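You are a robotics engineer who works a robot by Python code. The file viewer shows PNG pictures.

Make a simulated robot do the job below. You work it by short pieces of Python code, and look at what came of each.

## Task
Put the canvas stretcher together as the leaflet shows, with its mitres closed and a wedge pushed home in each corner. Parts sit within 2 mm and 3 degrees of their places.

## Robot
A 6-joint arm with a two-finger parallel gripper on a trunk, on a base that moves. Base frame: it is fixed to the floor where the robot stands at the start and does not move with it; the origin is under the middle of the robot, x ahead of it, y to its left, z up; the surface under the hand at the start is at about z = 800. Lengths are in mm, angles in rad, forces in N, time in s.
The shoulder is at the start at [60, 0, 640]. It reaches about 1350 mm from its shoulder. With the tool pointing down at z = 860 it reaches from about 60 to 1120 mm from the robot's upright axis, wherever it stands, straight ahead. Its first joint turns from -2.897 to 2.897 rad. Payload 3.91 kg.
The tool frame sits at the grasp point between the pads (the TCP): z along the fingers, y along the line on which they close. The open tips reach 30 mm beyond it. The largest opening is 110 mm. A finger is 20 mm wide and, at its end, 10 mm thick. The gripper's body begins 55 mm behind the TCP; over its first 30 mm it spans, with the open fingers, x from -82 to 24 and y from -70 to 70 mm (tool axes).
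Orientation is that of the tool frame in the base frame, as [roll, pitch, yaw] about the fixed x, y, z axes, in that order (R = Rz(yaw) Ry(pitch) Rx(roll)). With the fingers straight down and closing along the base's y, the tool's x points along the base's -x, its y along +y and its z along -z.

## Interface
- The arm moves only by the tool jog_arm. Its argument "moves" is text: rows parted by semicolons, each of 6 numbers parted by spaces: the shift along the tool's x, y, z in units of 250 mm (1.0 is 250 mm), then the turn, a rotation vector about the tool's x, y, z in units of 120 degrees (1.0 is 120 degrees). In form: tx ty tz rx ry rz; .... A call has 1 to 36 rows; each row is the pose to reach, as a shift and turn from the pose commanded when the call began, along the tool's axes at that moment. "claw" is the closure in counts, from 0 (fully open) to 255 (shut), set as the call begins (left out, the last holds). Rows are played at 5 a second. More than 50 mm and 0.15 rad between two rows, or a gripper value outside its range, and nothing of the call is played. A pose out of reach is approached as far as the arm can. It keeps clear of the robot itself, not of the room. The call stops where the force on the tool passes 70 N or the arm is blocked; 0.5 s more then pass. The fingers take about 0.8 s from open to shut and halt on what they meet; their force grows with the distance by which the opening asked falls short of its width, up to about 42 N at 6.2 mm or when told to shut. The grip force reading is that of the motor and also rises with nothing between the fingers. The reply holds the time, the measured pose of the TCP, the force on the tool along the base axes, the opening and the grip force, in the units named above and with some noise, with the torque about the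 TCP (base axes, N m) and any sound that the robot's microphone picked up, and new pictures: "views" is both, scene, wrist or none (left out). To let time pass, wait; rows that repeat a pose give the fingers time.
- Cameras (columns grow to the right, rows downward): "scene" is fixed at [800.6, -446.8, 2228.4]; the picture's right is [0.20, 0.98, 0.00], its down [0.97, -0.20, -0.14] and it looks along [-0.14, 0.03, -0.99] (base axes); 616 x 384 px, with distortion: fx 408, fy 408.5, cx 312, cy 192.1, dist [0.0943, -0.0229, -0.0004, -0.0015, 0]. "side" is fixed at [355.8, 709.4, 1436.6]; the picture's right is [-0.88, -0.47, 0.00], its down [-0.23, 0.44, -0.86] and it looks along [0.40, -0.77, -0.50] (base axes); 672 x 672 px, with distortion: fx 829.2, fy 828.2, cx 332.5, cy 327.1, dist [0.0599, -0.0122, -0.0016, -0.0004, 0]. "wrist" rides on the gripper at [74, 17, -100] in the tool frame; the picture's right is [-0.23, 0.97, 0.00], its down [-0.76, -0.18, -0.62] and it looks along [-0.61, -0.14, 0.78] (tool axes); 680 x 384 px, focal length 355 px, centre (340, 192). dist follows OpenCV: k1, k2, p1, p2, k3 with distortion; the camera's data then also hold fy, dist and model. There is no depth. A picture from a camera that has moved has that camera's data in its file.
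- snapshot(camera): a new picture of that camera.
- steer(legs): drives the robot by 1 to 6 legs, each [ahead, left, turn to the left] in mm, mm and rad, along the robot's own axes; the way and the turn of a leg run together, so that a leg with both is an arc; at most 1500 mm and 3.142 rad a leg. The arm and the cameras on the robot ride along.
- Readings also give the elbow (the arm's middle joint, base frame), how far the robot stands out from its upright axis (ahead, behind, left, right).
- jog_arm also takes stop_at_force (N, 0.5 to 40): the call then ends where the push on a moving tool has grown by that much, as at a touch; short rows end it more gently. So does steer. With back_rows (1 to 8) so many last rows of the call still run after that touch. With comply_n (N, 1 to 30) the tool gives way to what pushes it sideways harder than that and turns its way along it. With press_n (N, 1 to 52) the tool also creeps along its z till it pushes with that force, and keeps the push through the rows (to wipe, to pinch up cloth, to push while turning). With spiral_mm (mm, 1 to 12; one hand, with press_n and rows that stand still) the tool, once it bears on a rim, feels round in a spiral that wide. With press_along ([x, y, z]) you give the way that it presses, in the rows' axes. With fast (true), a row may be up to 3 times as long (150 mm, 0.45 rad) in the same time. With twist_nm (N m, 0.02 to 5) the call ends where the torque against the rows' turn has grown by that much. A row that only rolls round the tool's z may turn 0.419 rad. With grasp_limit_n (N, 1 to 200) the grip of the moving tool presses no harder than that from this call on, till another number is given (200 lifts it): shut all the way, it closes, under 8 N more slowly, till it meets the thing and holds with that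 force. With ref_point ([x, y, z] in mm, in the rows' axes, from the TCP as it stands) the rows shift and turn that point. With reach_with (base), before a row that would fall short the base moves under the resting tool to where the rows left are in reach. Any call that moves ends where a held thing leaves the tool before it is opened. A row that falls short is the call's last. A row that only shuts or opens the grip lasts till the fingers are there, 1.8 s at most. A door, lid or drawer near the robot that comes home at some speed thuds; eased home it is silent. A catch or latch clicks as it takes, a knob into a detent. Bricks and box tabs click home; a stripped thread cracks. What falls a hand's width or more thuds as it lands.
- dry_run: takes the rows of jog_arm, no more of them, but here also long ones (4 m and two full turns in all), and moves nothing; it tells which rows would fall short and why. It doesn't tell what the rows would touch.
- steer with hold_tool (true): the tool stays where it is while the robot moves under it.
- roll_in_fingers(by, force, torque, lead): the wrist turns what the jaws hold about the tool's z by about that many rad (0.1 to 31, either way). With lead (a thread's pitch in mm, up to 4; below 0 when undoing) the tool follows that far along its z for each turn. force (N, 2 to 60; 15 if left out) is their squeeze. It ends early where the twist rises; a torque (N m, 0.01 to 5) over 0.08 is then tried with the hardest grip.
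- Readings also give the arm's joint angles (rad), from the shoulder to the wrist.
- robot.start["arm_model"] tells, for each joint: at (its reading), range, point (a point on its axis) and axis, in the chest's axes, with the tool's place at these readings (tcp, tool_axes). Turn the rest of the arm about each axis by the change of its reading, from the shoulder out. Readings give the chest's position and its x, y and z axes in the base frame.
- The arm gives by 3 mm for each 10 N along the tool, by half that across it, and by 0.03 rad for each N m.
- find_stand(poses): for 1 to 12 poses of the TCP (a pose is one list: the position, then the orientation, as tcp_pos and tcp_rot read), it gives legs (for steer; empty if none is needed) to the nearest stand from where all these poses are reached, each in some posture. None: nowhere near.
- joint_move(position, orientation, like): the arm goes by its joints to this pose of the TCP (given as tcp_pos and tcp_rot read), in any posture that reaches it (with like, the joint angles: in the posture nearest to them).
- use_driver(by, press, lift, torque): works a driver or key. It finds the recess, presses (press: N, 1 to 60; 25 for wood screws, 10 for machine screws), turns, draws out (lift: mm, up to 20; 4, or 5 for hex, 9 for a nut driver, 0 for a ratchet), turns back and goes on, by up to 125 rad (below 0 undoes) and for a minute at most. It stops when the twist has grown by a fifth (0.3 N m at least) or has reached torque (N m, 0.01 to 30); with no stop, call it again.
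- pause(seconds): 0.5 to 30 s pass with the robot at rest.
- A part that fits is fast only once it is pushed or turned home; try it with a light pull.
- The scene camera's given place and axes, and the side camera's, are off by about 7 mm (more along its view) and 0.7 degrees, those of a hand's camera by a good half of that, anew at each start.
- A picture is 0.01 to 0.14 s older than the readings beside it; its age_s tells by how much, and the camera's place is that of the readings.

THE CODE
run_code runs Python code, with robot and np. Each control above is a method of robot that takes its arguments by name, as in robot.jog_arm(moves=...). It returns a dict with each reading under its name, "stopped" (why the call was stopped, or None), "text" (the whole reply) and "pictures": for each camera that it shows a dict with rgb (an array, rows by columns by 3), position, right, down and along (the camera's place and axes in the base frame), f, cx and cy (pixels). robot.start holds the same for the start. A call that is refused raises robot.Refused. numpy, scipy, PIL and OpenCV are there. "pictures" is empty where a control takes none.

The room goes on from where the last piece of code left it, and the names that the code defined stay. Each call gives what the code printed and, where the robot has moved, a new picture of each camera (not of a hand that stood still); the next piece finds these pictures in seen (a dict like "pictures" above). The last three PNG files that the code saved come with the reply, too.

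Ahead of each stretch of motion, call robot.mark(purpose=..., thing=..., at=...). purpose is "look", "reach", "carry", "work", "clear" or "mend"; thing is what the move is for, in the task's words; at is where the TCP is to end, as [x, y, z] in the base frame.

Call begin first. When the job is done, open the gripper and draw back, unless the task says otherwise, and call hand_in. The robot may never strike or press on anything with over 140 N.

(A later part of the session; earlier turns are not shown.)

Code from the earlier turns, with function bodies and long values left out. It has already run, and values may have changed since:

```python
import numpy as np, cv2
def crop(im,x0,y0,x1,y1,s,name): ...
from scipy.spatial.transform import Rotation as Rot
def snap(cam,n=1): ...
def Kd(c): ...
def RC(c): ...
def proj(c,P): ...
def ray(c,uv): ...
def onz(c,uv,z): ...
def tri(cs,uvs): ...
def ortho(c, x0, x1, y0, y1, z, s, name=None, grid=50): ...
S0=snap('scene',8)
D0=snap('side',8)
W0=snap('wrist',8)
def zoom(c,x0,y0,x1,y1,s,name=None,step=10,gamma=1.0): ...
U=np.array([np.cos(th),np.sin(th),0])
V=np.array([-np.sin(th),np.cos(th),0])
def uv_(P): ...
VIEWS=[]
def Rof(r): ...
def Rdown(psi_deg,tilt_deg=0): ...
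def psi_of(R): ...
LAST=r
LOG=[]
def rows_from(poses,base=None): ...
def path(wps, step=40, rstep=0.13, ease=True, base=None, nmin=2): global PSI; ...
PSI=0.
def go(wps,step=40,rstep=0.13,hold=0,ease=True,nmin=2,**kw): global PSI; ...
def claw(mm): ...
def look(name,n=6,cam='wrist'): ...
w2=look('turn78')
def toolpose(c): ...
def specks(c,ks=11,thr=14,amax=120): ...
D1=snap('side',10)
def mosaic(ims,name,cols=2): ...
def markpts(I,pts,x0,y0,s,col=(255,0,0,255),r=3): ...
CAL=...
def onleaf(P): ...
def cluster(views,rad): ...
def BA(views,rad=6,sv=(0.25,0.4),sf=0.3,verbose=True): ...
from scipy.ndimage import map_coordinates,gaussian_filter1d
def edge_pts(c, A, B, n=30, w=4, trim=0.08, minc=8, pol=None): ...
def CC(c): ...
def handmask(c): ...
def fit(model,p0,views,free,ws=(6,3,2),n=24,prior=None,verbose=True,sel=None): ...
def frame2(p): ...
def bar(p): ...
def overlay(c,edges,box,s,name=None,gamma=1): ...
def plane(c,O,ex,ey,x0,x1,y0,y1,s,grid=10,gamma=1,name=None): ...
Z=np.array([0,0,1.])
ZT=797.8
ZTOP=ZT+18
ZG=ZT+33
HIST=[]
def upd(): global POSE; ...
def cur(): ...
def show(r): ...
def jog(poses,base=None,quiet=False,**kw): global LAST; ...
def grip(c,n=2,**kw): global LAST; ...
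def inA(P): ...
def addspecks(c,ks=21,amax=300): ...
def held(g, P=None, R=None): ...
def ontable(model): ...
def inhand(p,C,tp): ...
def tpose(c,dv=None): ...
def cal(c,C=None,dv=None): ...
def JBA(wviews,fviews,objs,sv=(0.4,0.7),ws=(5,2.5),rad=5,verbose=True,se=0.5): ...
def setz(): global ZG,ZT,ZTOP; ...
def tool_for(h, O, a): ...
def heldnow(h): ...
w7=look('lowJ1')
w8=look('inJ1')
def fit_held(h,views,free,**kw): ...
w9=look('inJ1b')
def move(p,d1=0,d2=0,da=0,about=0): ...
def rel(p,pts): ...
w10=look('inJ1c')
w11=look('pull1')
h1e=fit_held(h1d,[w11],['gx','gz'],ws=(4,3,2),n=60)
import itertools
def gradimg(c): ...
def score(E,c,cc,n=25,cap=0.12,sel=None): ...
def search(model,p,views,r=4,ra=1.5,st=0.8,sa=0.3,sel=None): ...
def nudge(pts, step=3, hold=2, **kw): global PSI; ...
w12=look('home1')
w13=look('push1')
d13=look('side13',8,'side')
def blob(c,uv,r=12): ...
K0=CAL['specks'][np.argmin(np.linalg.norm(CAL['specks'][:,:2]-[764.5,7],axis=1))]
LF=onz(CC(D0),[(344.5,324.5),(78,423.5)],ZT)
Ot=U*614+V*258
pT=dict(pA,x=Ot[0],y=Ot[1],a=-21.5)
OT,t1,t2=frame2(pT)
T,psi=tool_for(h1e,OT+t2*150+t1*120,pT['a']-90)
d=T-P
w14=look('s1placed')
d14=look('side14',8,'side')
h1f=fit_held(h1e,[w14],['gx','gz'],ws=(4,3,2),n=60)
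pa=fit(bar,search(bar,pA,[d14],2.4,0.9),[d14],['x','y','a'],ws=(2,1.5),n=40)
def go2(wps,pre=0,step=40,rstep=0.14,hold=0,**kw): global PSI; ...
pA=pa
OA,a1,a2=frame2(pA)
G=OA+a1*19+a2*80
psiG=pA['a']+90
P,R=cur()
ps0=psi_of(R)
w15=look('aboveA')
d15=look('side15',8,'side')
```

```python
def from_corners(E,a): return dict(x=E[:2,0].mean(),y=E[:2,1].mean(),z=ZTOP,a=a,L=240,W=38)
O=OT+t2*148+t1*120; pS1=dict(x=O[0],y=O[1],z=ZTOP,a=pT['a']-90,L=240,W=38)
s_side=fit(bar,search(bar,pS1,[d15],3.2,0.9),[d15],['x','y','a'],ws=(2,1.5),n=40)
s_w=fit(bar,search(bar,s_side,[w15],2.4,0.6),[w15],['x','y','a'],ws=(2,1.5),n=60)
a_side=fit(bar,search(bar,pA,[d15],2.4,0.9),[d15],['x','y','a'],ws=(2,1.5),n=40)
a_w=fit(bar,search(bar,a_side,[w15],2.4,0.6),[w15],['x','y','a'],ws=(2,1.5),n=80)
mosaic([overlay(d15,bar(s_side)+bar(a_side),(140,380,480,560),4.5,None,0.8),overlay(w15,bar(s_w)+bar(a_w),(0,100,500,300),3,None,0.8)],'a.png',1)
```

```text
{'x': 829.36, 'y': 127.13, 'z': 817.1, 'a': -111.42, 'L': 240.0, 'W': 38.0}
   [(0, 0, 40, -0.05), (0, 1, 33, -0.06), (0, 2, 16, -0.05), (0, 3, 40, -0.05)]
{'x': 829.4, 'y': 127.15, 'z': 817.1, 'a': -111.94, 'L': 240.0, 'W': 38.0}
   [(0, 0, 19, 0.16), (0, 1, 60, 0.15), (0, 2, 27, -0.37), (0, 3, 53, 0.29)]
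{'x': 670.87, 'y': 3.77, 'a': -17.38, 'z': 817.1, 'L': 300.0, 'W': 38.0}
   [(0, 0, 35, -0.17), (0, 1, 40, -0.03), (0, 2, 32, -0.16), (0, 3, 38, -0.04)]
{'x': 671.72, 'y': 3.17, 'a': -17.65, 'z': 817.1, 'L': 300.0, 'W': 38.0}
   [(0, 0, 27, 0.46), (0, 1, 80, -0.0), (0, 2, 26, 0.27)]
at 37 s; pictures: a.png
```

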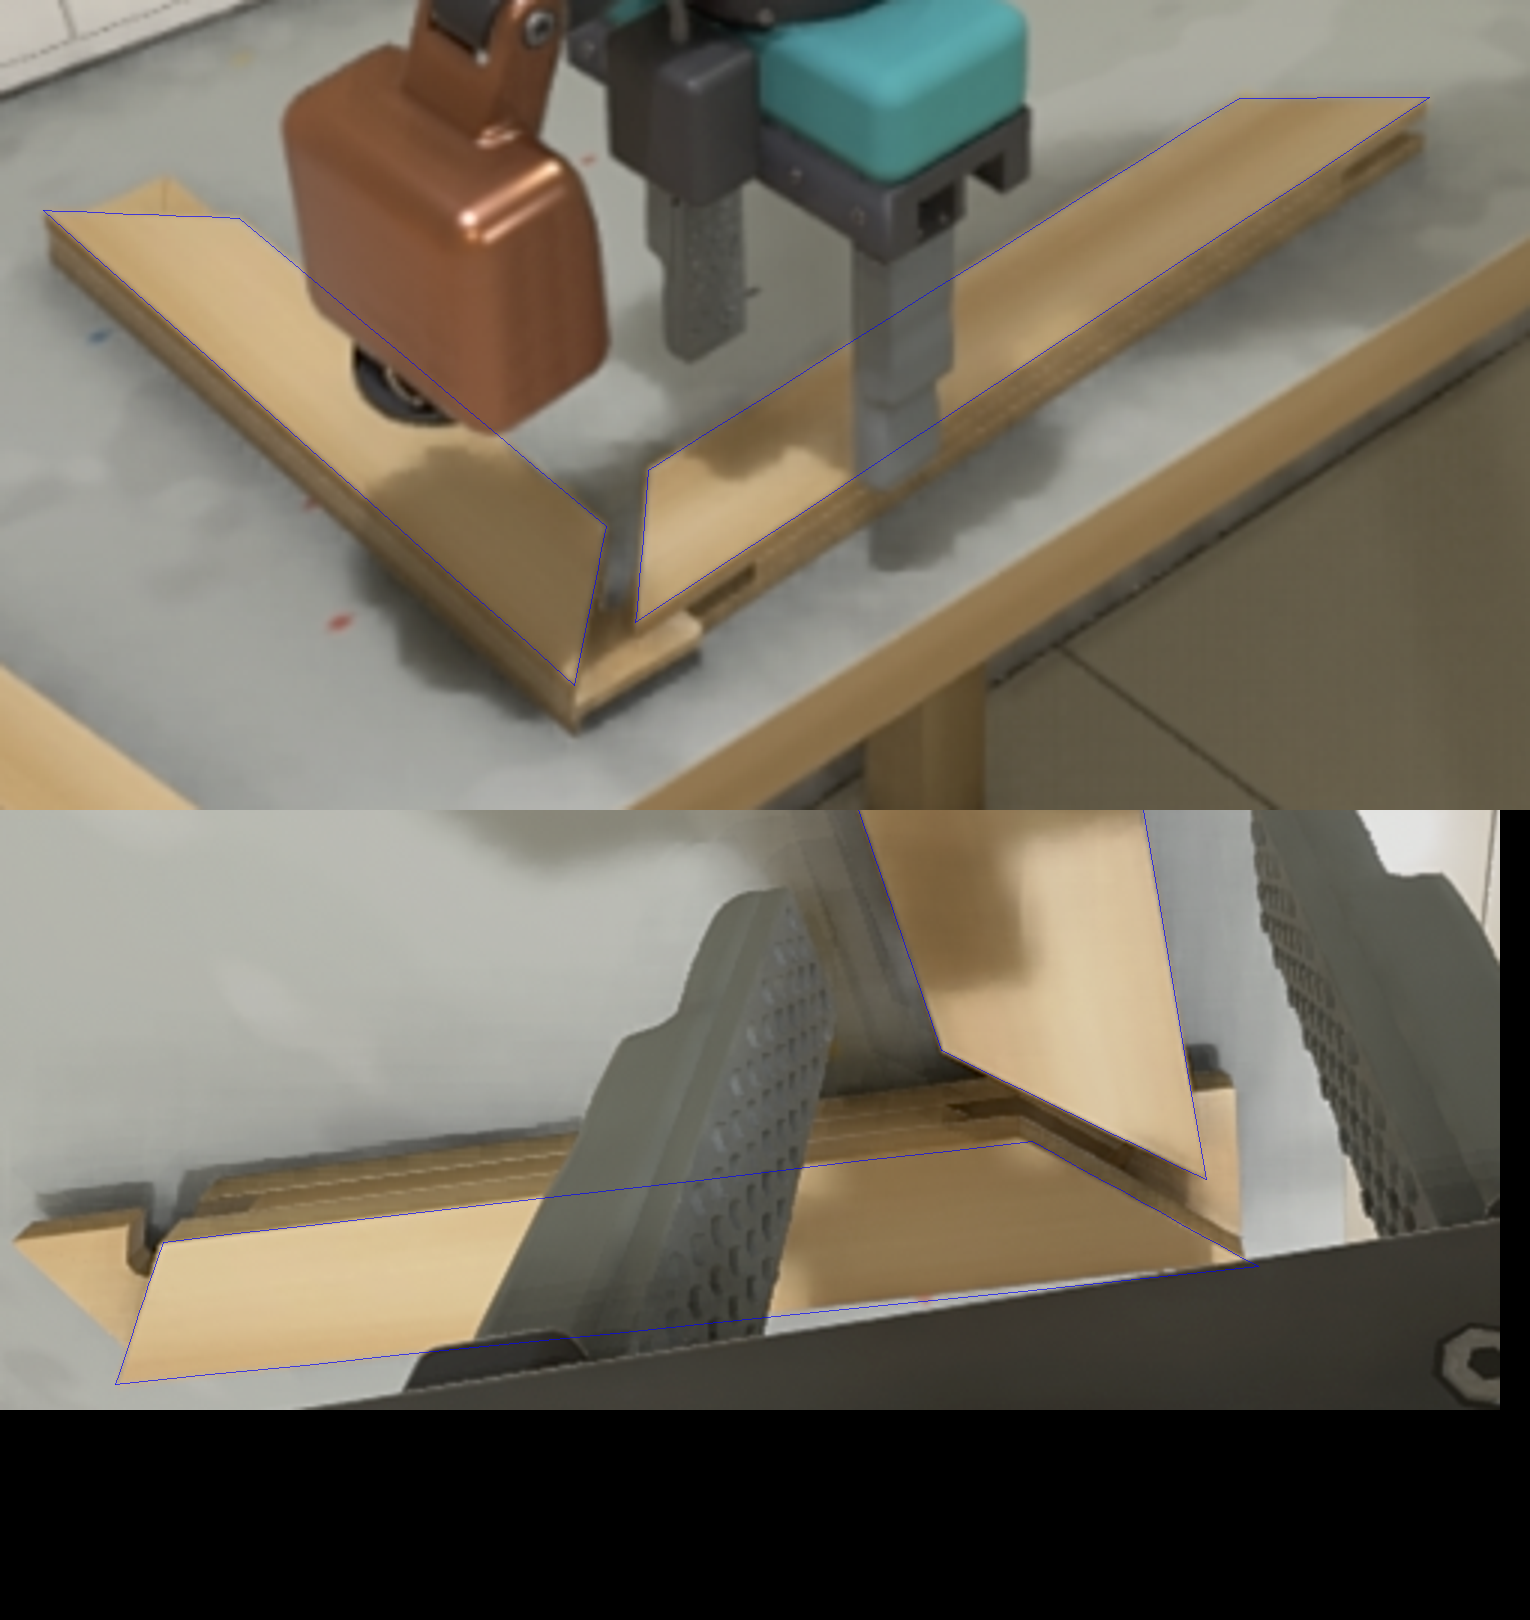

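```python
def readings():
    c=robot.snapshot(camera='wrist')['pictures']['wrist']; Pc,Rc=toolpose(c)
    Pt,Rt=np.array(LAST['tcp_pos']),Rof(LAST); HIST.append((Pc,Rc,Pt,Rt))
    return 0.6*Pc+0.4*Pt,Rot.from_matrix([Rc,Rt]).mean([0.6,0.4]).as_matrix()
print('tcp-cam tool axes',np.mean([h[1].T@(h[2]-h[0]) for h in HIST],0),np.std([h[1].T@(h[2]-h[0]) for h in HIST],0),np.mean([Rot.from_matrix(h[1].T@h[3]).as_rotvec()*1000 for h in HIST],0),np.std([Rot.from_matrix(h[1].T@h[3]).as_rotvec()*1000 for h in HIST],0))
POSE=(POSE[0]-[-0.2,1.0,0],Rot.from_rotvec([0.002,0.001,0]).as_matrix()@POSE[1])
GIVE=np.zeros(3)
def absorb(aim,gp=0.3,gr=0.5):
    global POSE,GIVE,INN
    Pm,Rm=readings(); F=np.array(LAST.get('mean force',LAST['wrist_force']),float)
    F=np.where(abs(F)>1.2,F,0); GIVE=F*[0.15,0.15,0.3]
    if LAST['stopped'] or aim is None: POSE=(Pm-GIVE,Rm); INN=np.zeros(3); return
    INN=Pm-GIVE-aim[0]; dr=Rot.from_matrix(Rm@aim[1].T).as_rotvec()
    g=gp if np.linalg.norm(INN)<3.5 else 0.6
    POSE=(aim[0]+g*INN,Rot.from_rotvec(gr*dr).as_matrix()@aim[1])
def jog(poses,base=None,quiet=False,**kw):
    global LAST
    far=np.linalg.norm(poses[-1][0]-POSE[0])>150
    LAST=robot.jog_arm(moves=rows_from(poses,base),**kw); LOG.append(LAST); absorb(poses[-1],0.5 if far else 0.3)
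    if not quiet: show(LAST); print('   reading-aim',INN)
    return LAST
def grip(c,n=2,**kw): return jog([cur()]*n,claw=c,**kw)
def look(name,n=6,cam='wrist'):
    c=snap(cam,n); c.pop('rgbf'); c['name']=name; c['cam']=cam; c['P'],c['R']=cur(); c['op']=LAST['opening']
    if cam=='wrist':
        c['tp0']=toolpose(c); c['dv']=np.r_[POSE[0]+GIVE-c['tp0'][0],Rot.from_matrix(POSE[1]@c['tp0'][1].T).as_rotvec()*1000]
    VIEWS.append(c); return c
def both(name):
    w=look(name); d=look('side_'+name,8,'side'); d['w']=w; return w,d
def sidefit(p,d,r=2.4,ra=0.9,model=bar,sel=None,verbose=True):
    return fit(model,search(model,p,[d],r,ra,sel=sel),[d],['x','y','a'],ws=(2,1.5),n=40,sel=(None if sel is None else (lambda v,e:e in sel)),verbose=verbose)
pA=a_side; pS1=s_side; OA,a1,a2=frame2(pA)
G=OA+a1*19+a2*80; G[2]=ZG; psiG=pA['a']+90
go([(G,psiG)],step=15)
grip(255,3)
w16,d16=both('gripA')
pA=sidefit(pA,d16); s_=sidefit(pS1,d16)
```

```text
tcp-cam tool axes [ 0.7 -0.3 -0.1] [0.8 0.7 0.8] [-0.7  0.5  0.3] [1.1 1.2 1.2]
t 38.0 P [712.8  74.5 831.8] uv [644.4 313.8] psi 72.66 z-axis [0.0016, 0.001] F [-0.7, 0.0, -0.3] T [-0.01, 0.0, 0.02] op 57.4 gf 0.1 stop None
   reading-aim [-0.2  0.   0.4]
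t 38.9 P [712.7  74.5 832. ] uv [644.2 313.8] psi 72.68 z-axis [0.0019, 0.0017] F [0.2, 0.3, -0.2] T [0.07, -0.02, 0.03] op 37.6 gf 41.8 stop None
   > mean force: [-0.01, -0.16, 0.11]
   reading-aim [-0.6  0.2  0.5]
{'x': 669.55, 'y': 3.99, 'a': -17.13, 'z': 817.1, 'L': 300.0, 'W': 38.0}
   [(0, 0, 36, -0.16), (0, 1, 40, -0.02), (0, 2, 25, -0.17), (0, 3, 39, -0.05)]
{'x': 829.19, 'y': 127.17, 'z': 817.1, 'a': -111.43, 'L': 240.0, 'W': 38.0}
   [(0, 0, 38, -0.08), (0, 1, 34, -0.11), (0, 2, 7, -0.05), (0, 3, 40, -0.03)]
at 39 s; pictures: scene, wrist, side
```

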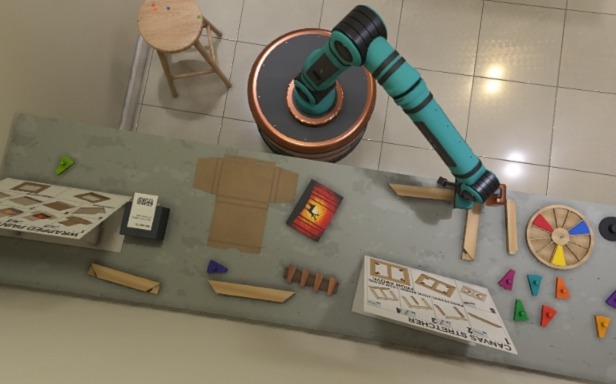

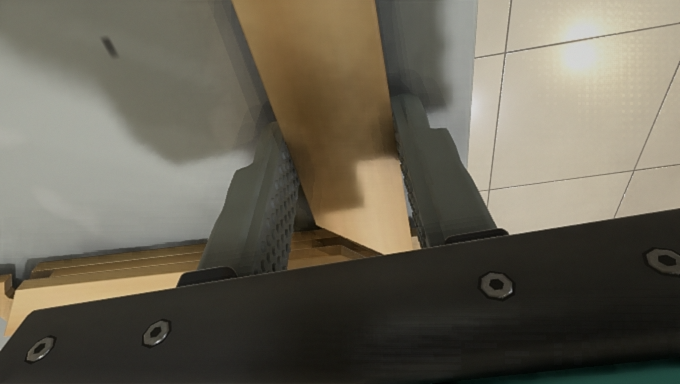

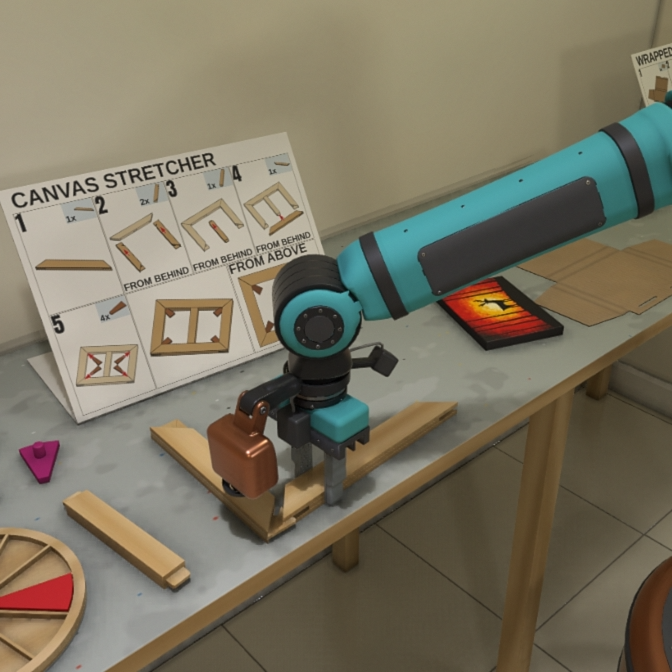

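```python
def rigid(p,q):
    # TCP shift and turn that take a held part from pose p to pose q
    P,R=cur(); da=q['a']-p['a']; Rz=Rot.from_euler('z',da,degrees=True).as_matrix()
    d=np.array([q['x'],q['y'],0])+Rz@(P-[p['x'],p['y'],0])-P; d[2]=0; return d,da
pS1=s_
def A_from_S1(s):
    O,e1,e2=frame2(s); N=O+e1*150-e2*120; return dict(x=N[0],y=N[1],z=ZTOP,a=s['a']+90,L=300,W=38)
pT=A_from_S1(pS1); print(pT,uv_(frame2(pT)[0]))
q=move(pT,0,-3.5)
d,da=rigid(pA,q); print(d@a1,d@a2,da)
robot.mark(purpose='carry',thing='first long bar',at=(cur()[0]+rigid(pA,pT)[0]).tolist())
nudge([(d,da)],step=4,stop_at_force=10)
w17,d17=both('A_near')
pA=sidefit(q,d17); pS1=sidefit(pS1,d17)
print(rel(pA,np.array([e[0] for e in bar(pS1)])))
```

```text
{'x': np.float64(662.6796869478411), 'y': np.float64(31.391654656921567), 'z': np.float64(817.1025766852357), 'a': np.float64(-21.431915881685256), 'L': 300, 'W': 38} [612.  256.1 817.1]
-9.038187405749284 18.875712143929697 -4.298338171868608
t 40.9 P [709.8  95.2 831.9] uv [634.5 332.2] psi 68.36 z-axis [0.0025, 0.0023] F [-0.1, -1.4, 1.8] T [0.14, -0.06, -0.03] op 37.6 gf 42.0 stop None
   > mean force: [-0.11, -0.42, 1.48]
   reading-aim [ 0.6 -0.1 -0.2]
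{'x': 661.22, 'y': 28.83, 'z': 817.1, 'a': -21.59, 'L': 300.0, 'W': 38.0}
   [(0, 0, 37, -0.23), (0, 1, 40, -0.03), (0, 2, 28, -0.2), (0, 3, 40, -0.12)]
{'x': 828.6, 'y': 125.91, 'z': 817.1, 'a': -110.46, 'L': 240.0, 'W': 38.0}
   [(0, 0, 18, -0.4), (0, 1, 30, -0.07), (0, 2, 6, 0.6), (0, 3, 40, -0.13)]
[[ -0.1 149.5   0. ]
 [239.9 154.3   0. ]
 [202.6 115.5   0. ]
 [ 38.7 112.2   0. ]]
at 41 s; pictures: scene, wrist, side
```

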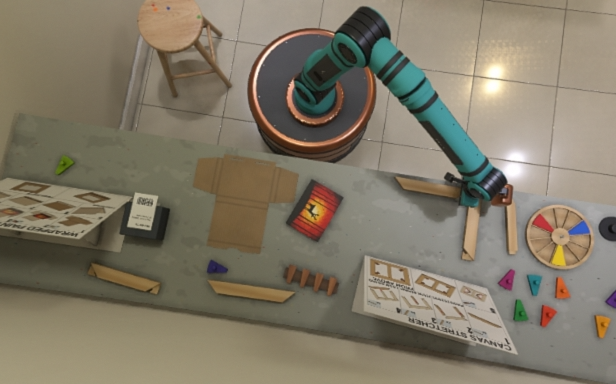

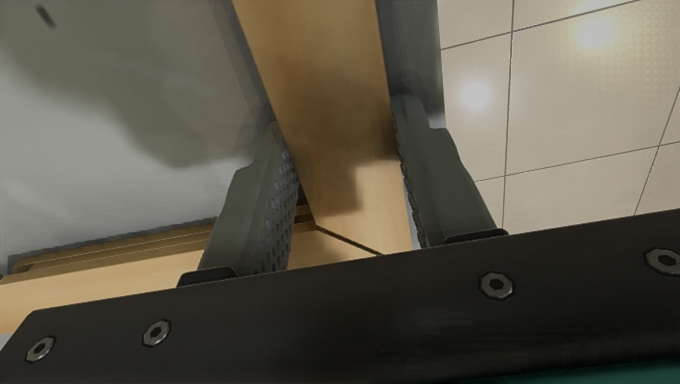

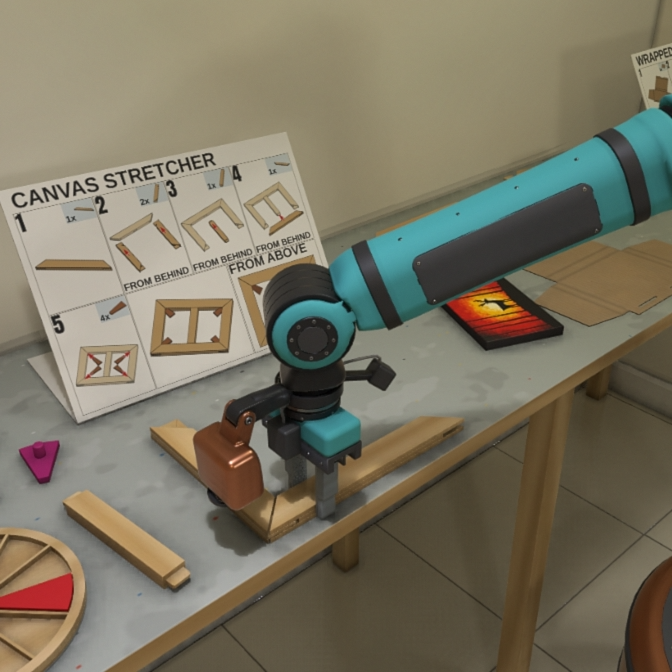

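```python
def boxpts(x,y,z): return np.array(list(itertools.product(x,y,z)),float)
def handmask(c):
    if 'hm' in c: return c['hm']
    m=np.zeros(c['rgb'].shape[:2],np.uint8); op=c.get('op',110)/2+0.6
    if 'tP' not in c: c['hm']=m; return m
    B=[np.array([[sx*10.2,sy*(op+t),z] for sx in(-1,1) for t,z in[(0,30),(10,30),(15,5),(0,-45),(17,-45)]]) for sy in (-1,1)]
    if c['cam']!='wrist': B+=[boxpts((-132,-72),(-38,38),(-150,-52)),boxpts((-118,-80),(-20,20),(-150,-40)),boxpts((-26,26),(-60,60),(-115,-50)),boxpts((-56,0),(-22,22),(-115,-50)),boxpts((-40,40),(-40,40),(-260,-110)),boxpts((62,100),(0,38),(-125,-88))]
    for pts in B:
        q=proj(c,pts@c['tR'].T+c['tP']); cv2.fillConvexPoly(m,cv2.convexHull(q.astype(np.int32)),1)
    if c['cam']=='wrist': cv2.fillConvexPoly(m,np.array([[0,312],[680,205],[680,384],[0,384]]),1)
    c['hm']=cv2.dilate(m,np.ones((5,5),np.uint8)); return c['hm']
def CC(c):
    o=cal(c); o.pop('hm',None); tp=tpose(c)
    if tp is not None: o['tP'],o['tR']=tp
    return o
import inspect
def edge_pts(c,A,B,n=30,w=4,trim=0.08,minc=8):
    t=np.linspace(trim,1-trim,n); P=A+(B-A)*t[:,None]; q=proj(c,P); q2=proj(c,P+(B-A)*1e-3)
    d=q2-q; d/=np.linalg.norm(d,axis=1,keepdims=True)+1e-12; nr=np.c_[-d[:,1],d[:,0]]
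    s=np.arange(-w-2,w+2.01,0.25); im=c['rgb'].astype(np.float32); H,W=im.shape[:2]; out=[]; hm=handmask(c)
    xy=q[:,None,None,:]+s[None,None,:,None]*nr[:,None,None,:]+np.array([-1,0,1.])[None,:,None,None]*d[:,None,None,:]
    PR=np.stack([map_coordinates(im[...,ch],[xy[...,1],xy[...,0]],order=1,mode='nearest') for ch in range(3)],-1).mean(1)
    GG=np.linalg.norm(gaussian_filter1d(PR,2,axis=1,order=1),axis=2)*4
    wood=lambda p:(p[0]-p[2])/(p[0]+1)>0.24 and p[0]>p[1]*1.06
    for k in range(n):
        if not(3<q[k,0]<W-4 and 3<q[k,1]<H-4): continue
        pr=PR[k]; g=GG[k]; j=8+g[8:-8].argmax()
        if g[j]<minc or g[j-1]>g[j] or g[j+1]>g[j]: continue
        o=0.5*(g[j-1]-g[j+1])/(g[j-1]-2*g[j]+g[j+1]-1e-9); e=q[k]+(s[j]+o*0.25)*nr[k]
        if not(wood(pr[j-8]) or wood(pr[j+8])): continue
        if hm[int(np.clip(round(e[1]),0,H-1)),int(np.clip(round(e[0]),0,W-1))]: continue
        out.append((t[k],e))
    return out
def score(E,c,cc,n=25,cap=0.12,sel=None):
    gx,gy=gradimg(c); t=np.linspace(.08,.92,n)[:,None]
    E=[e for i,e in enumerate(E) if sel is None or i in sel]
    P=np.concatenate([A+(B-A)*t for A,B in E]); D=np.concatenate([np.tile(B-A,(n,1)) for A,B in E])
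    a=proj(cc,np.stack([P,P+D*1e-3])); d=a[1]-a[0]; d/=np.linalg.norm(d,axis=1,keepdims=True)+1e-12; q=a[0].astype(np.float32)
    qx,qy=q[None,:,0].copy(),q[None,:,1].copy()
    sx=cv2.remap(gx,qx,qy,cv2.INTER_LINEAR)[0]; sy=cv2.remap(gy,qx,qy,cv2.INTER_LINEAR)[0]
    g=np.linalg.norm(-sx*d[:,1:2]+sy*d[:,0:1],axis=1)*(cv2.remap(handmask(cc),qx,qy,cv2.INTER_NEAREST)[0]==0)
    return np.tanh(g/cap).sum()
def corners(p,model=bar): return np.array([e[0] for e in model(p)])
pS1=fit(bar,s_,[d17],['x','y','a'],ws=(2,1.5),n=50)
pA=fit(bar,pA,[d17],['x','y','a'],ws=(2,1.5),n=50)
print(rel(pA,corners(pS1)))
aw=fit(bar,search(bar,pA,[w17],2.4,0.6),[w17],['x','y','a'],ws=(2,1.5),n=80)
sw=fit(bar,search(bar,pS1,[w17],2.4,0.6),[w17],['x','y','a'],ws=(2,1.5),n=80)
print(rel(aw,corners(sw)))
dm=dict(d17); dm['rgb']=(d17['rgb']*(1-0.4*handmask(CC(d17))[...,None])).astype(np.uint8)
mosaic([overlay(dm,bar(pS1)+bar(pA),(140,380,480,560),4.5,None,0.8),overlay(w17,bar(sw)+bar(aw),(150,170,450,290),5,None,0.8)],'a.png',1)
```

```text
{'x': 829.75, 'y': 127.04, 'z': 817.1, 'a': -111.42, 'L': 240.0, 'W': 38.0}
   [(0, 0, 17, -0.02), (0, 1, 17, 0.04), (0, 3, 38, -0.03)]
{'x': 661.21, 'y': 28.87, 'z': 817.1, 'a': -21.58, 'L': 300.0, 'W': 38.0}
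   [(0, 0, 42, -0.25), (0, 1, 50, -0.04), (0, 2, 20, -0.22), (0, 3, 50, -0.13)]
[[  0.6 152.9   0. ]
 [240.6 153.6   0. ]
 [202.7 115.5   0. ]
 [ 38.7 115.    0. ]]
{'x': 663.38, 'y': 28.79, 'z': 817.1, 'a': -21.47, 'L': 300.0, 'W': 38.0}
   [(0, 0, 17, -0.23), (0, 1, 46, 0.0), (0, 2, 16, -0.12)]
{'x': 831.72, 'y': 126.68, 'z': 817.1, 'a': -111.3, 'L': 240.0, 'W': 38.0}
   [(0, 2, 53, -0.0), (0, 3, 40, 0.0)]
[[  0.8 152.4   0. ]
 [240.8 153.1   0. ]
 [202.9 115.    0. ]
 [ 38.9 114.5   0. ]]
at 41 s; pictures: a.png
```

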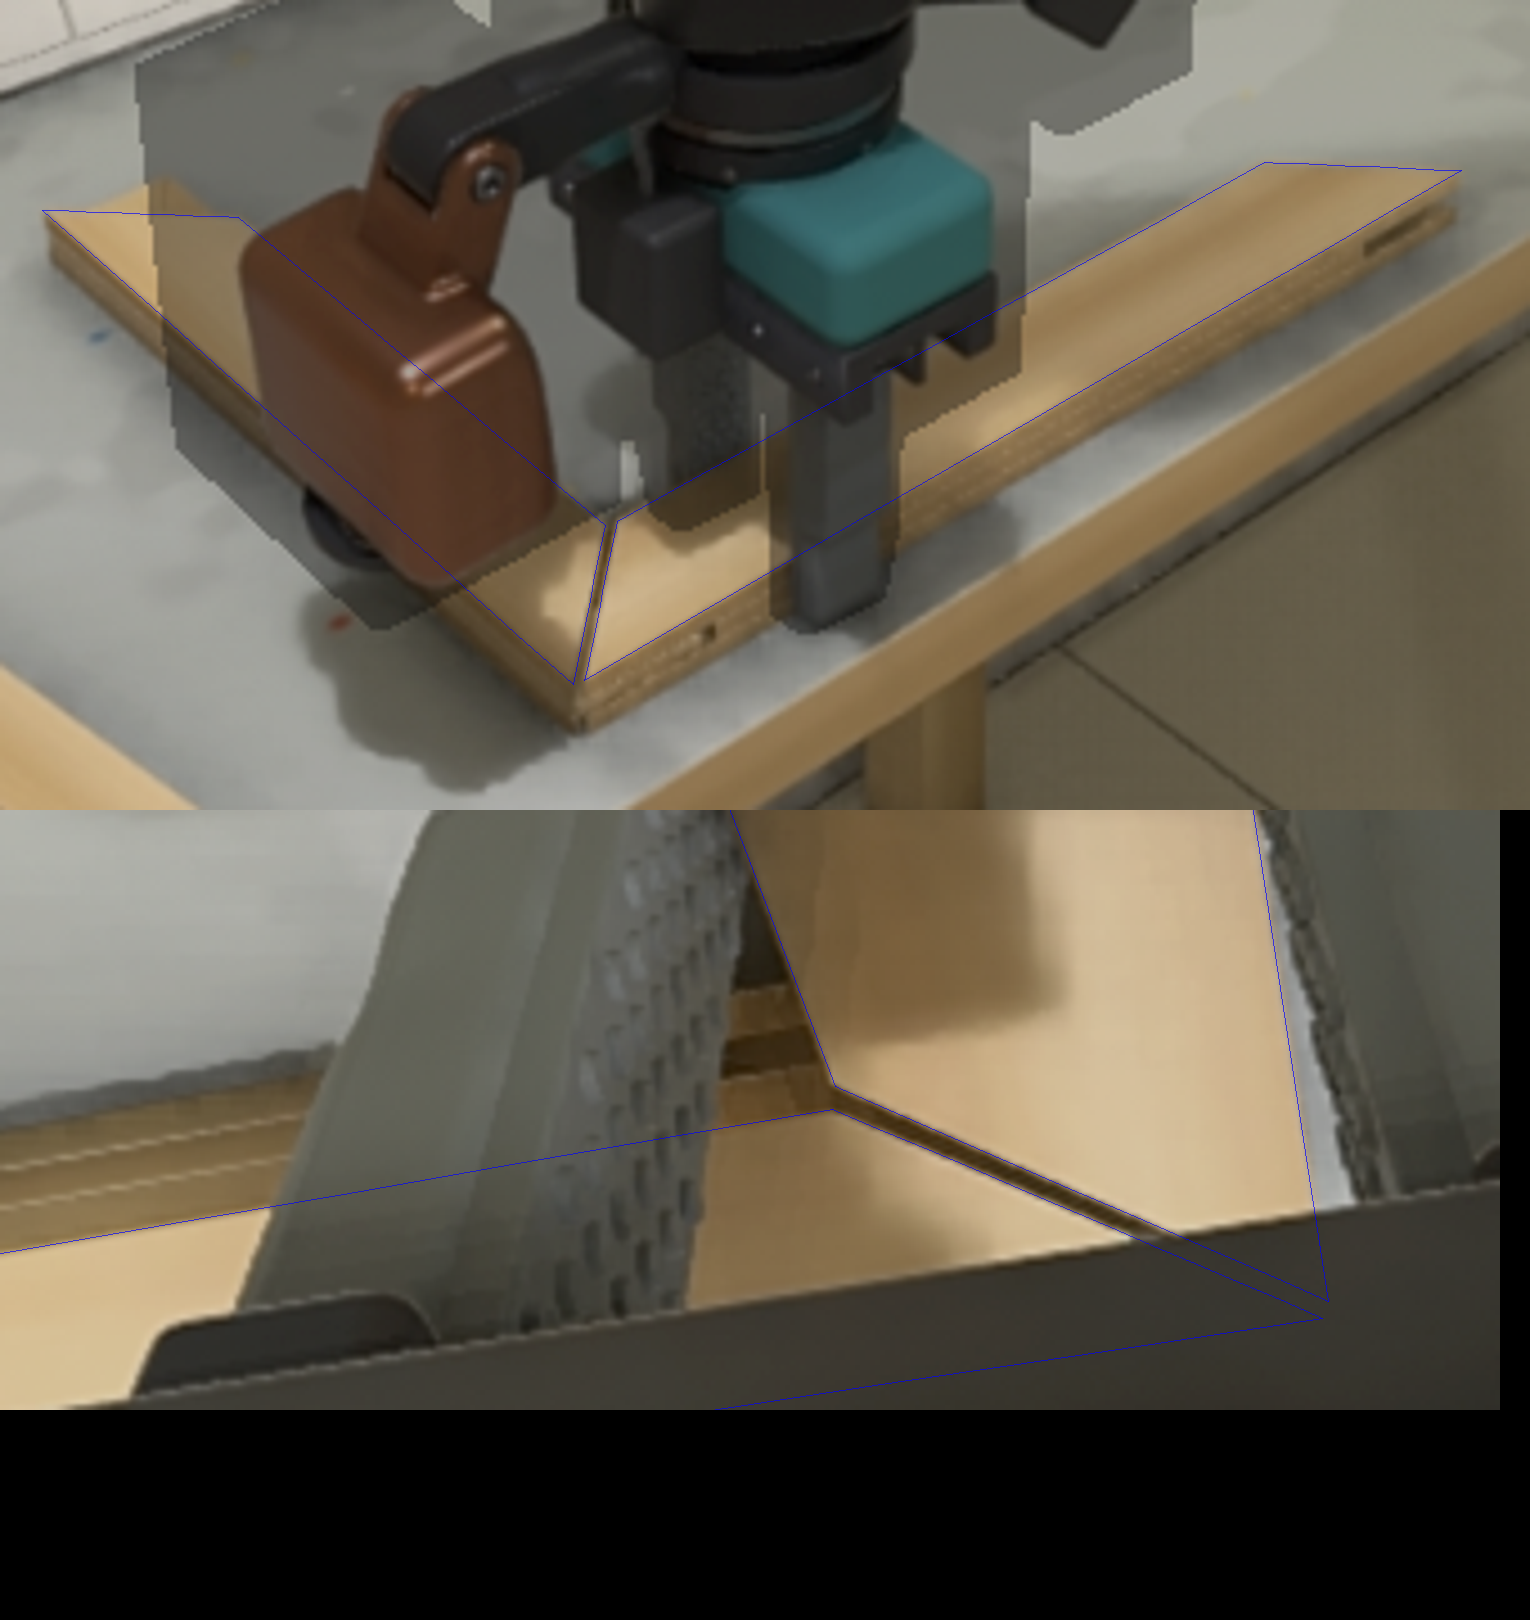

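```python
OA,a1,a2=frame2(pA)
robot.mark(purpose='work',thing='first mitre',at=(cur()[0]+a2*2.6+a1*0.9).tolist())
nudge([(a2*2.6+a1*0.9+Z*0.1,0.16)],step=2,stop_at_force=8)
w18,d18=both('A_home')
pS1=fit(bar,pS1,[d18],['x','y','a'],ws=(2,1.5),n=50,sel=lambda v,e:e!=1)
pA=fit(bar,move(pA,0.8,2.5,0.16),[d18],['x','y','a'],ws=(2,1.5),n=50,sel=lambda v,e:e!=1)
print(rel(pA,corners(pS1)))
mosaic([overlay(d18,bar(pS1)[:1]+bar(pA)[:1],(140,380,480,560),4.5,None,0.8),zoom(w18,150,170,450,290,5,None,0,0.8)],'a.png',1)
```

```text
t 42.0 P [711.6  97.2 832.2] uv [635.4 334.7] psi 68.42 z-axis [0.0021, 0.0036] F [-0.2, 0.1, 0.0] T [0.1, -0.08, -0.01] op 37.6 gf 42.0 stop None
   > mean force: [-0.84, -0.33, 1.79]
   reading-aim [-0.1 -0.4  0.5]
{'x': 829.0, 'y': 127.55, 'z': 817.1, 'a': -111.52, 'L': 240.0, 'W': 38.0}
   [(0, 0, 16, 0.0), (0, 3, 24, 0.06)]
{'x': 663.27, 'y': 30.79, 'z': 817.1, 'a': -21.57, 'L': 300.0, 'W': 38.0}
   [(0, 0, 43, -0.12), (0, 2, 20, -0.32), (0, 3, 50, 0.01)]
[[ -1.4 150.8   0. ]
 [238.6 151.    0. ]
 [200.6 113.    0. ]
 [ 36.6 112.8   0. ]]
at 42 s; pictures: scene, wrist, side, a.png
```

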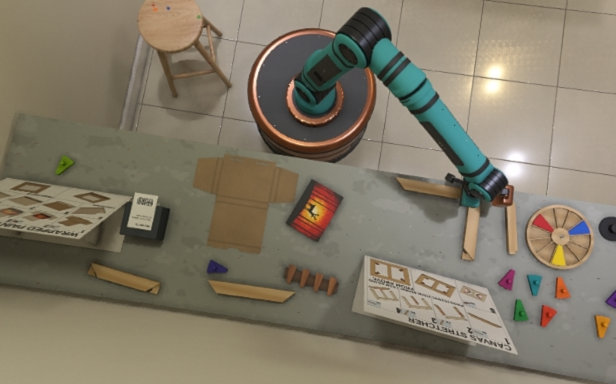

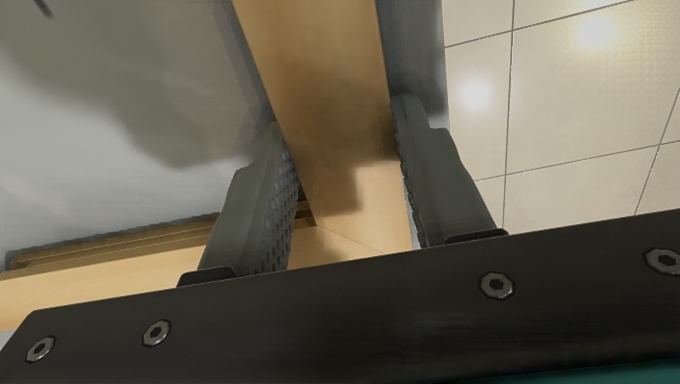

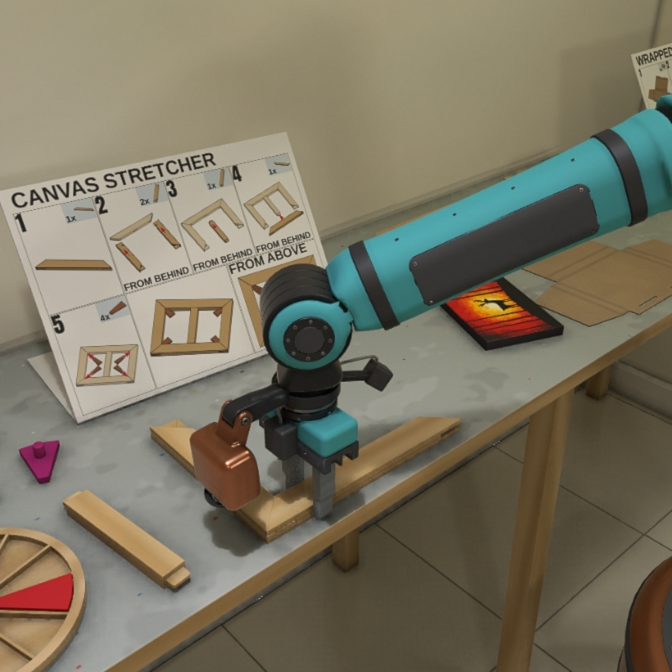

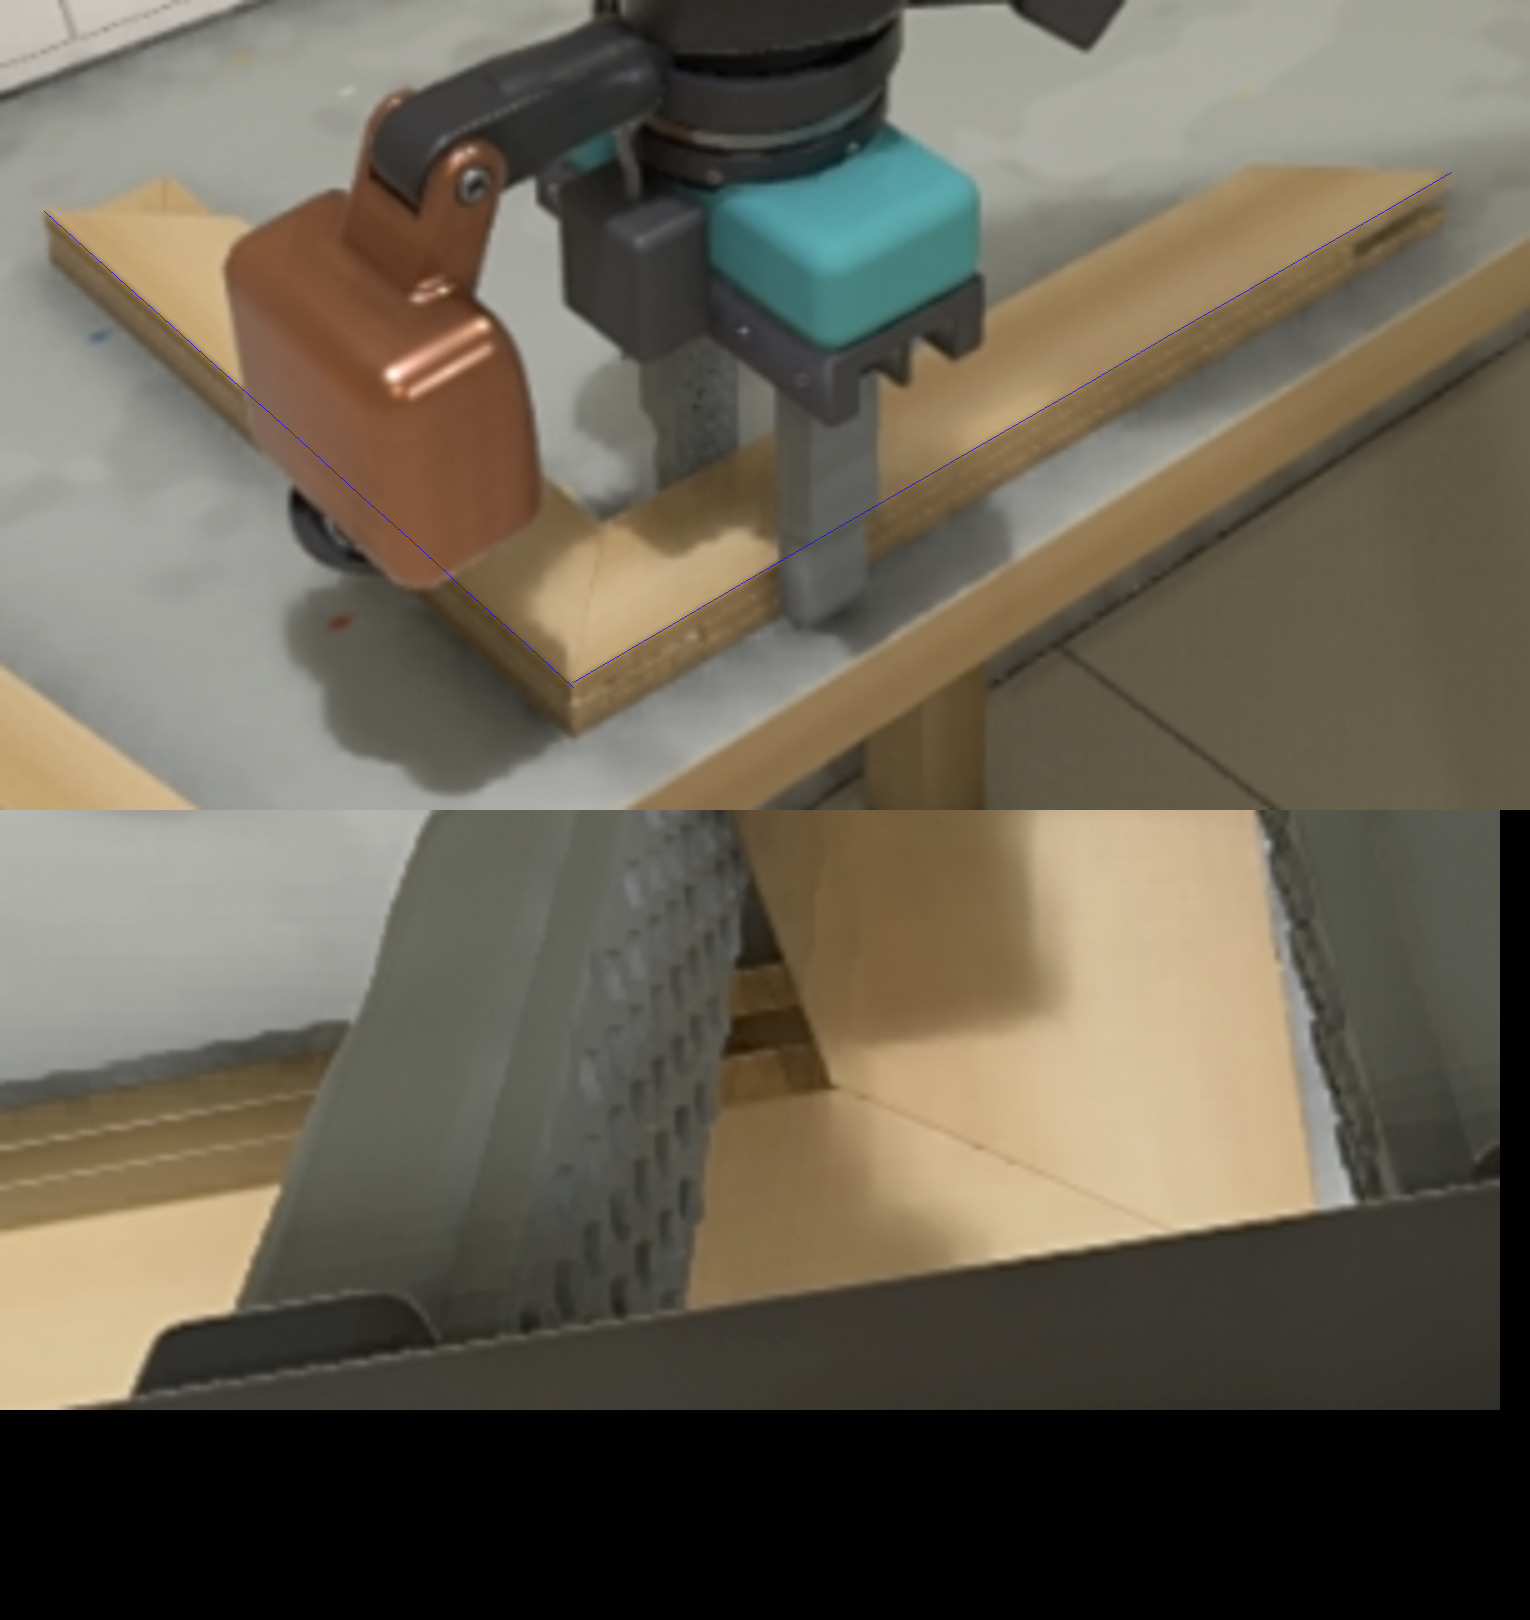

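```python
p2=dict(x=742,y=-1067.5,z=ZTOP,a=-28.8,L=240,W=38)
p2=fit(bar,search(bar,p2,[S0],8,2,1.6,0.5),[S0],['x','y','a'],ws=(2,1.5))
p2s=fit(bar,p2,[S0,D1 if 'name' in D1 else D0],['x','y','a'],ws=(3,2))
print([uv_(c) for c in corners(p2s)])
P,e=tri([CC(S0),CC(D0)],[(79,238.4),(630.5,54)]); print('leaflet2 corner',P,e)
ims=[plane(S0,Z*ZT,V,U,-900,-300,1040,1220,2.5,20),plane(W0,Z*ZT,V,U,-600,0,1040,1260,2.5,20),plane(D0,U*1160+Z*ZT,-V,-Z,300,900,-80,60,2.5,20)]
mosaic(ims,'a.png',1)
```

```text
{'x': 746.74, 'y': -1069.46, 'z': 817.1, 'a': -28.41, 'L': 240.0, 'W': 38.0}
   [(0, 0, 24, 0.05), (0, 1, 24, 0.11), (0, 2, 24, -0.1), (0, 3, 24, 0.17)]
{'x': 746.52, 'y': -1069.84, 'z': 817.1, 'a': -28.42, 'L': 240.0, 'W': 38.0}
   [(0, 0, 24, 0.06), (0, 1, 24, 0.01), (0, 2, 24, -0.1), (0, 3, 24, 0.27), (1, 0, 24, -0.05), (1, 1, 24, 0.1), (1, 2, 24, -0.29), (1, 3, 21, 0.29)]
[array([1049.8, -868.7,  817.1]), array([1085. , -631.3,  817.1]), array([1117. , -674.4,  817.1]), array([1093. , -836.7,  817.1])]
leaflet2 corner [  636.5 -1069.2  1064.9] [array([-0.2, -0.4]), array([-0.7,  0.1])]
at 42 s; pictures: a.png
```

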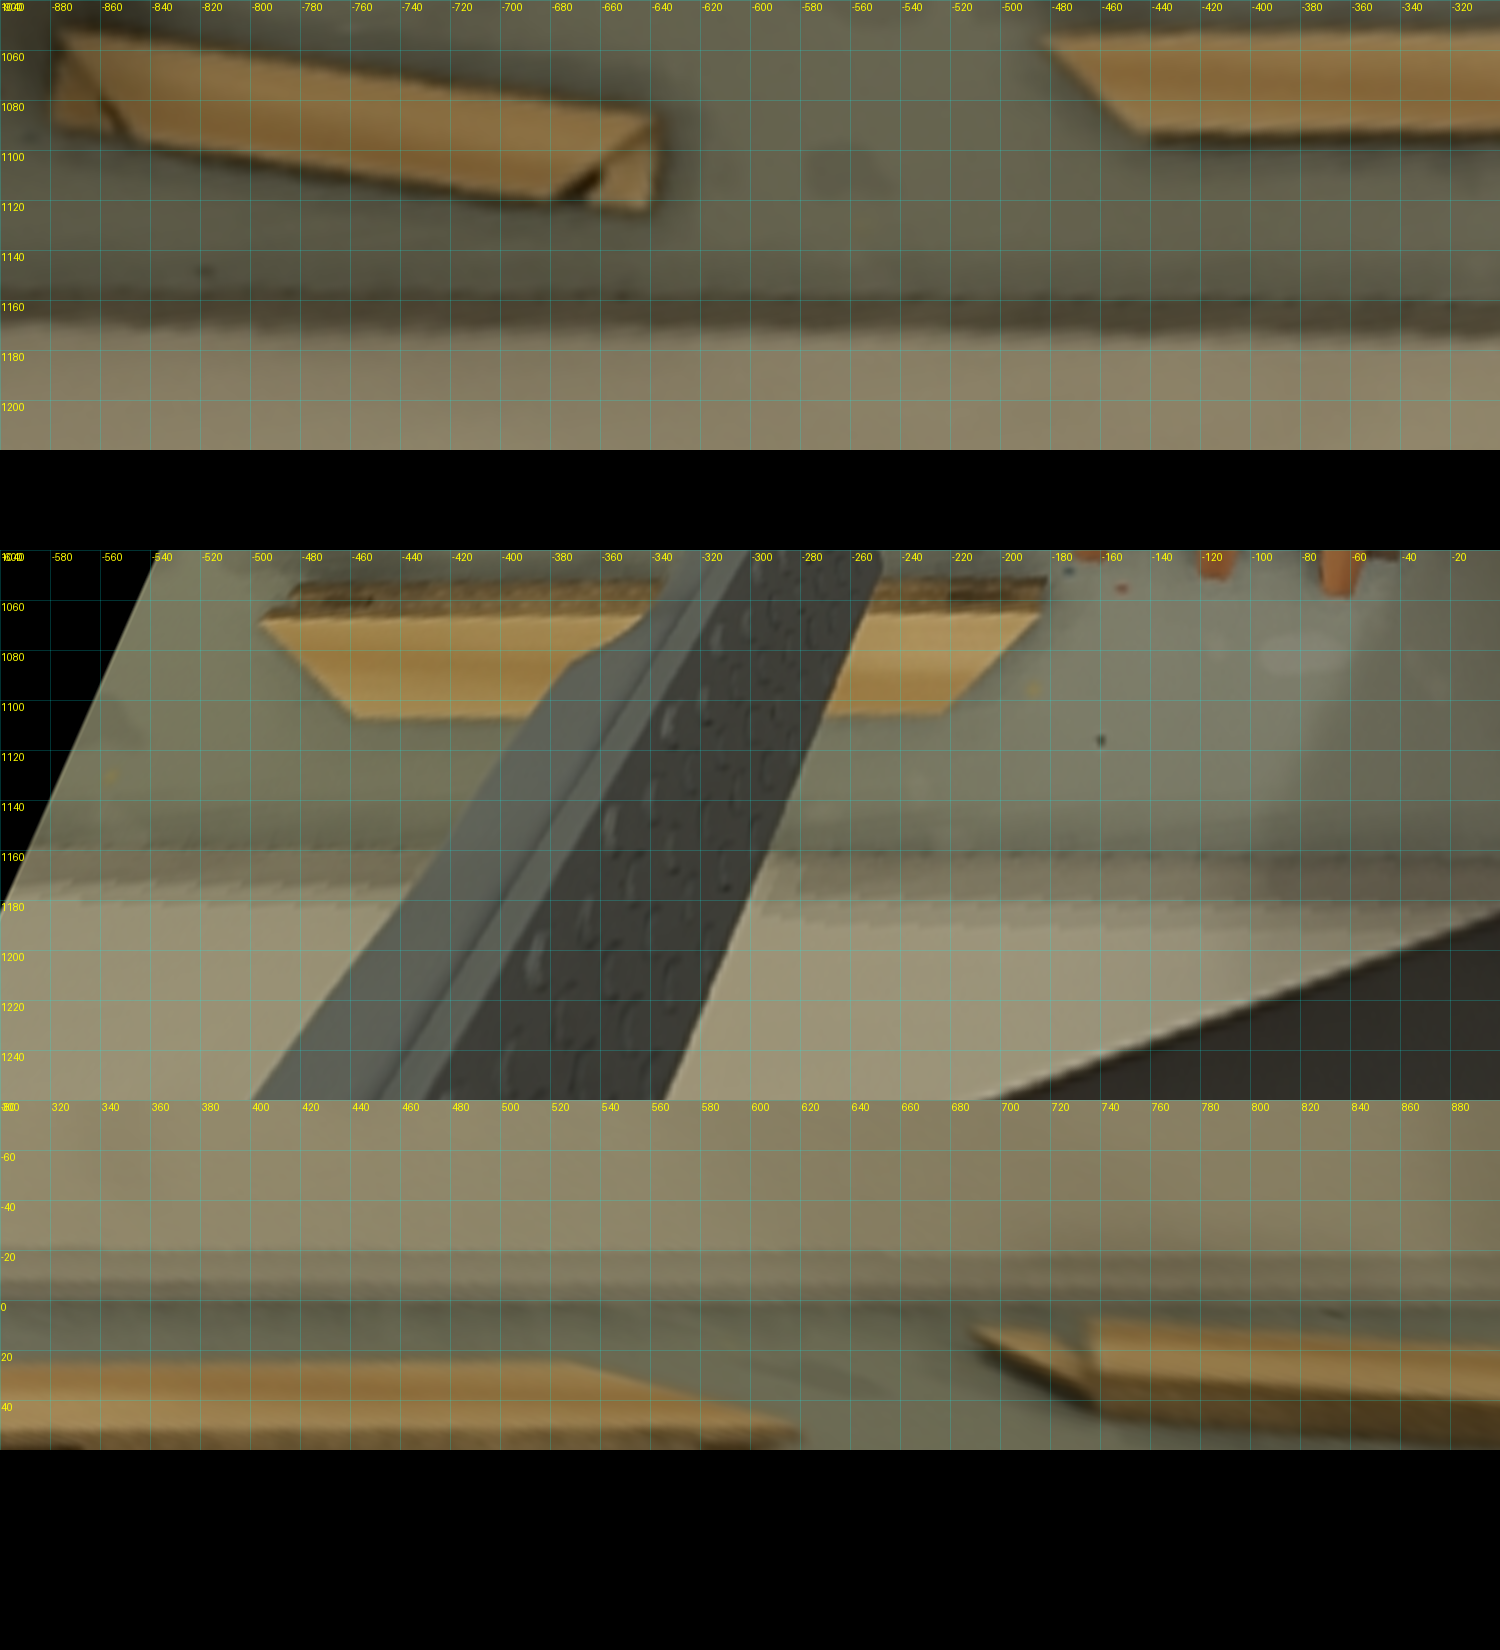

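```python
O,e1,e2=frame2(p2s); G=O+e1*19+e2*45; G[2]=ZG; psiG=p2s['a']+90; print(G,uv_(G))
P,R=cur(); ps0=psi_of(R)
wps=[(P+Z*32,ps0),(P+Z*75-V*90+U*15,ps0),(G+Z*100+V*150-U*90,psiG),(G+Z*80-U*12,psiG)]
ps,_=path(wps,46); print(len(ps), robot.dry_run(moves=rows_from(ps+[(G,Rdown(psiG))]))['text'])
robot.mark(purpose='reach',thing='second short bar',at=G.tolist())
go2(wps,pre=1,step=46,claw=claw(58))
w19,d19=both('aboveS2')
```

```text
[  784.6 -1039.3   831.7] [1092.8 -708.3  831.7]
27 every row is in reach
t 48.9 P [  772.5 -1035.5   910.6] uv [1080.1 -708.9] psi 61.67 z-axis [-0.001, 0.0] F [-0.4, -0.3, -1.2] T [0.01, 0.0, -0.01] op 57.8 gf 0.0 stop None
   reading-aim [-1.7 -0.6 -2.2]
at 49 s; pictures: scene, wrist, side
```

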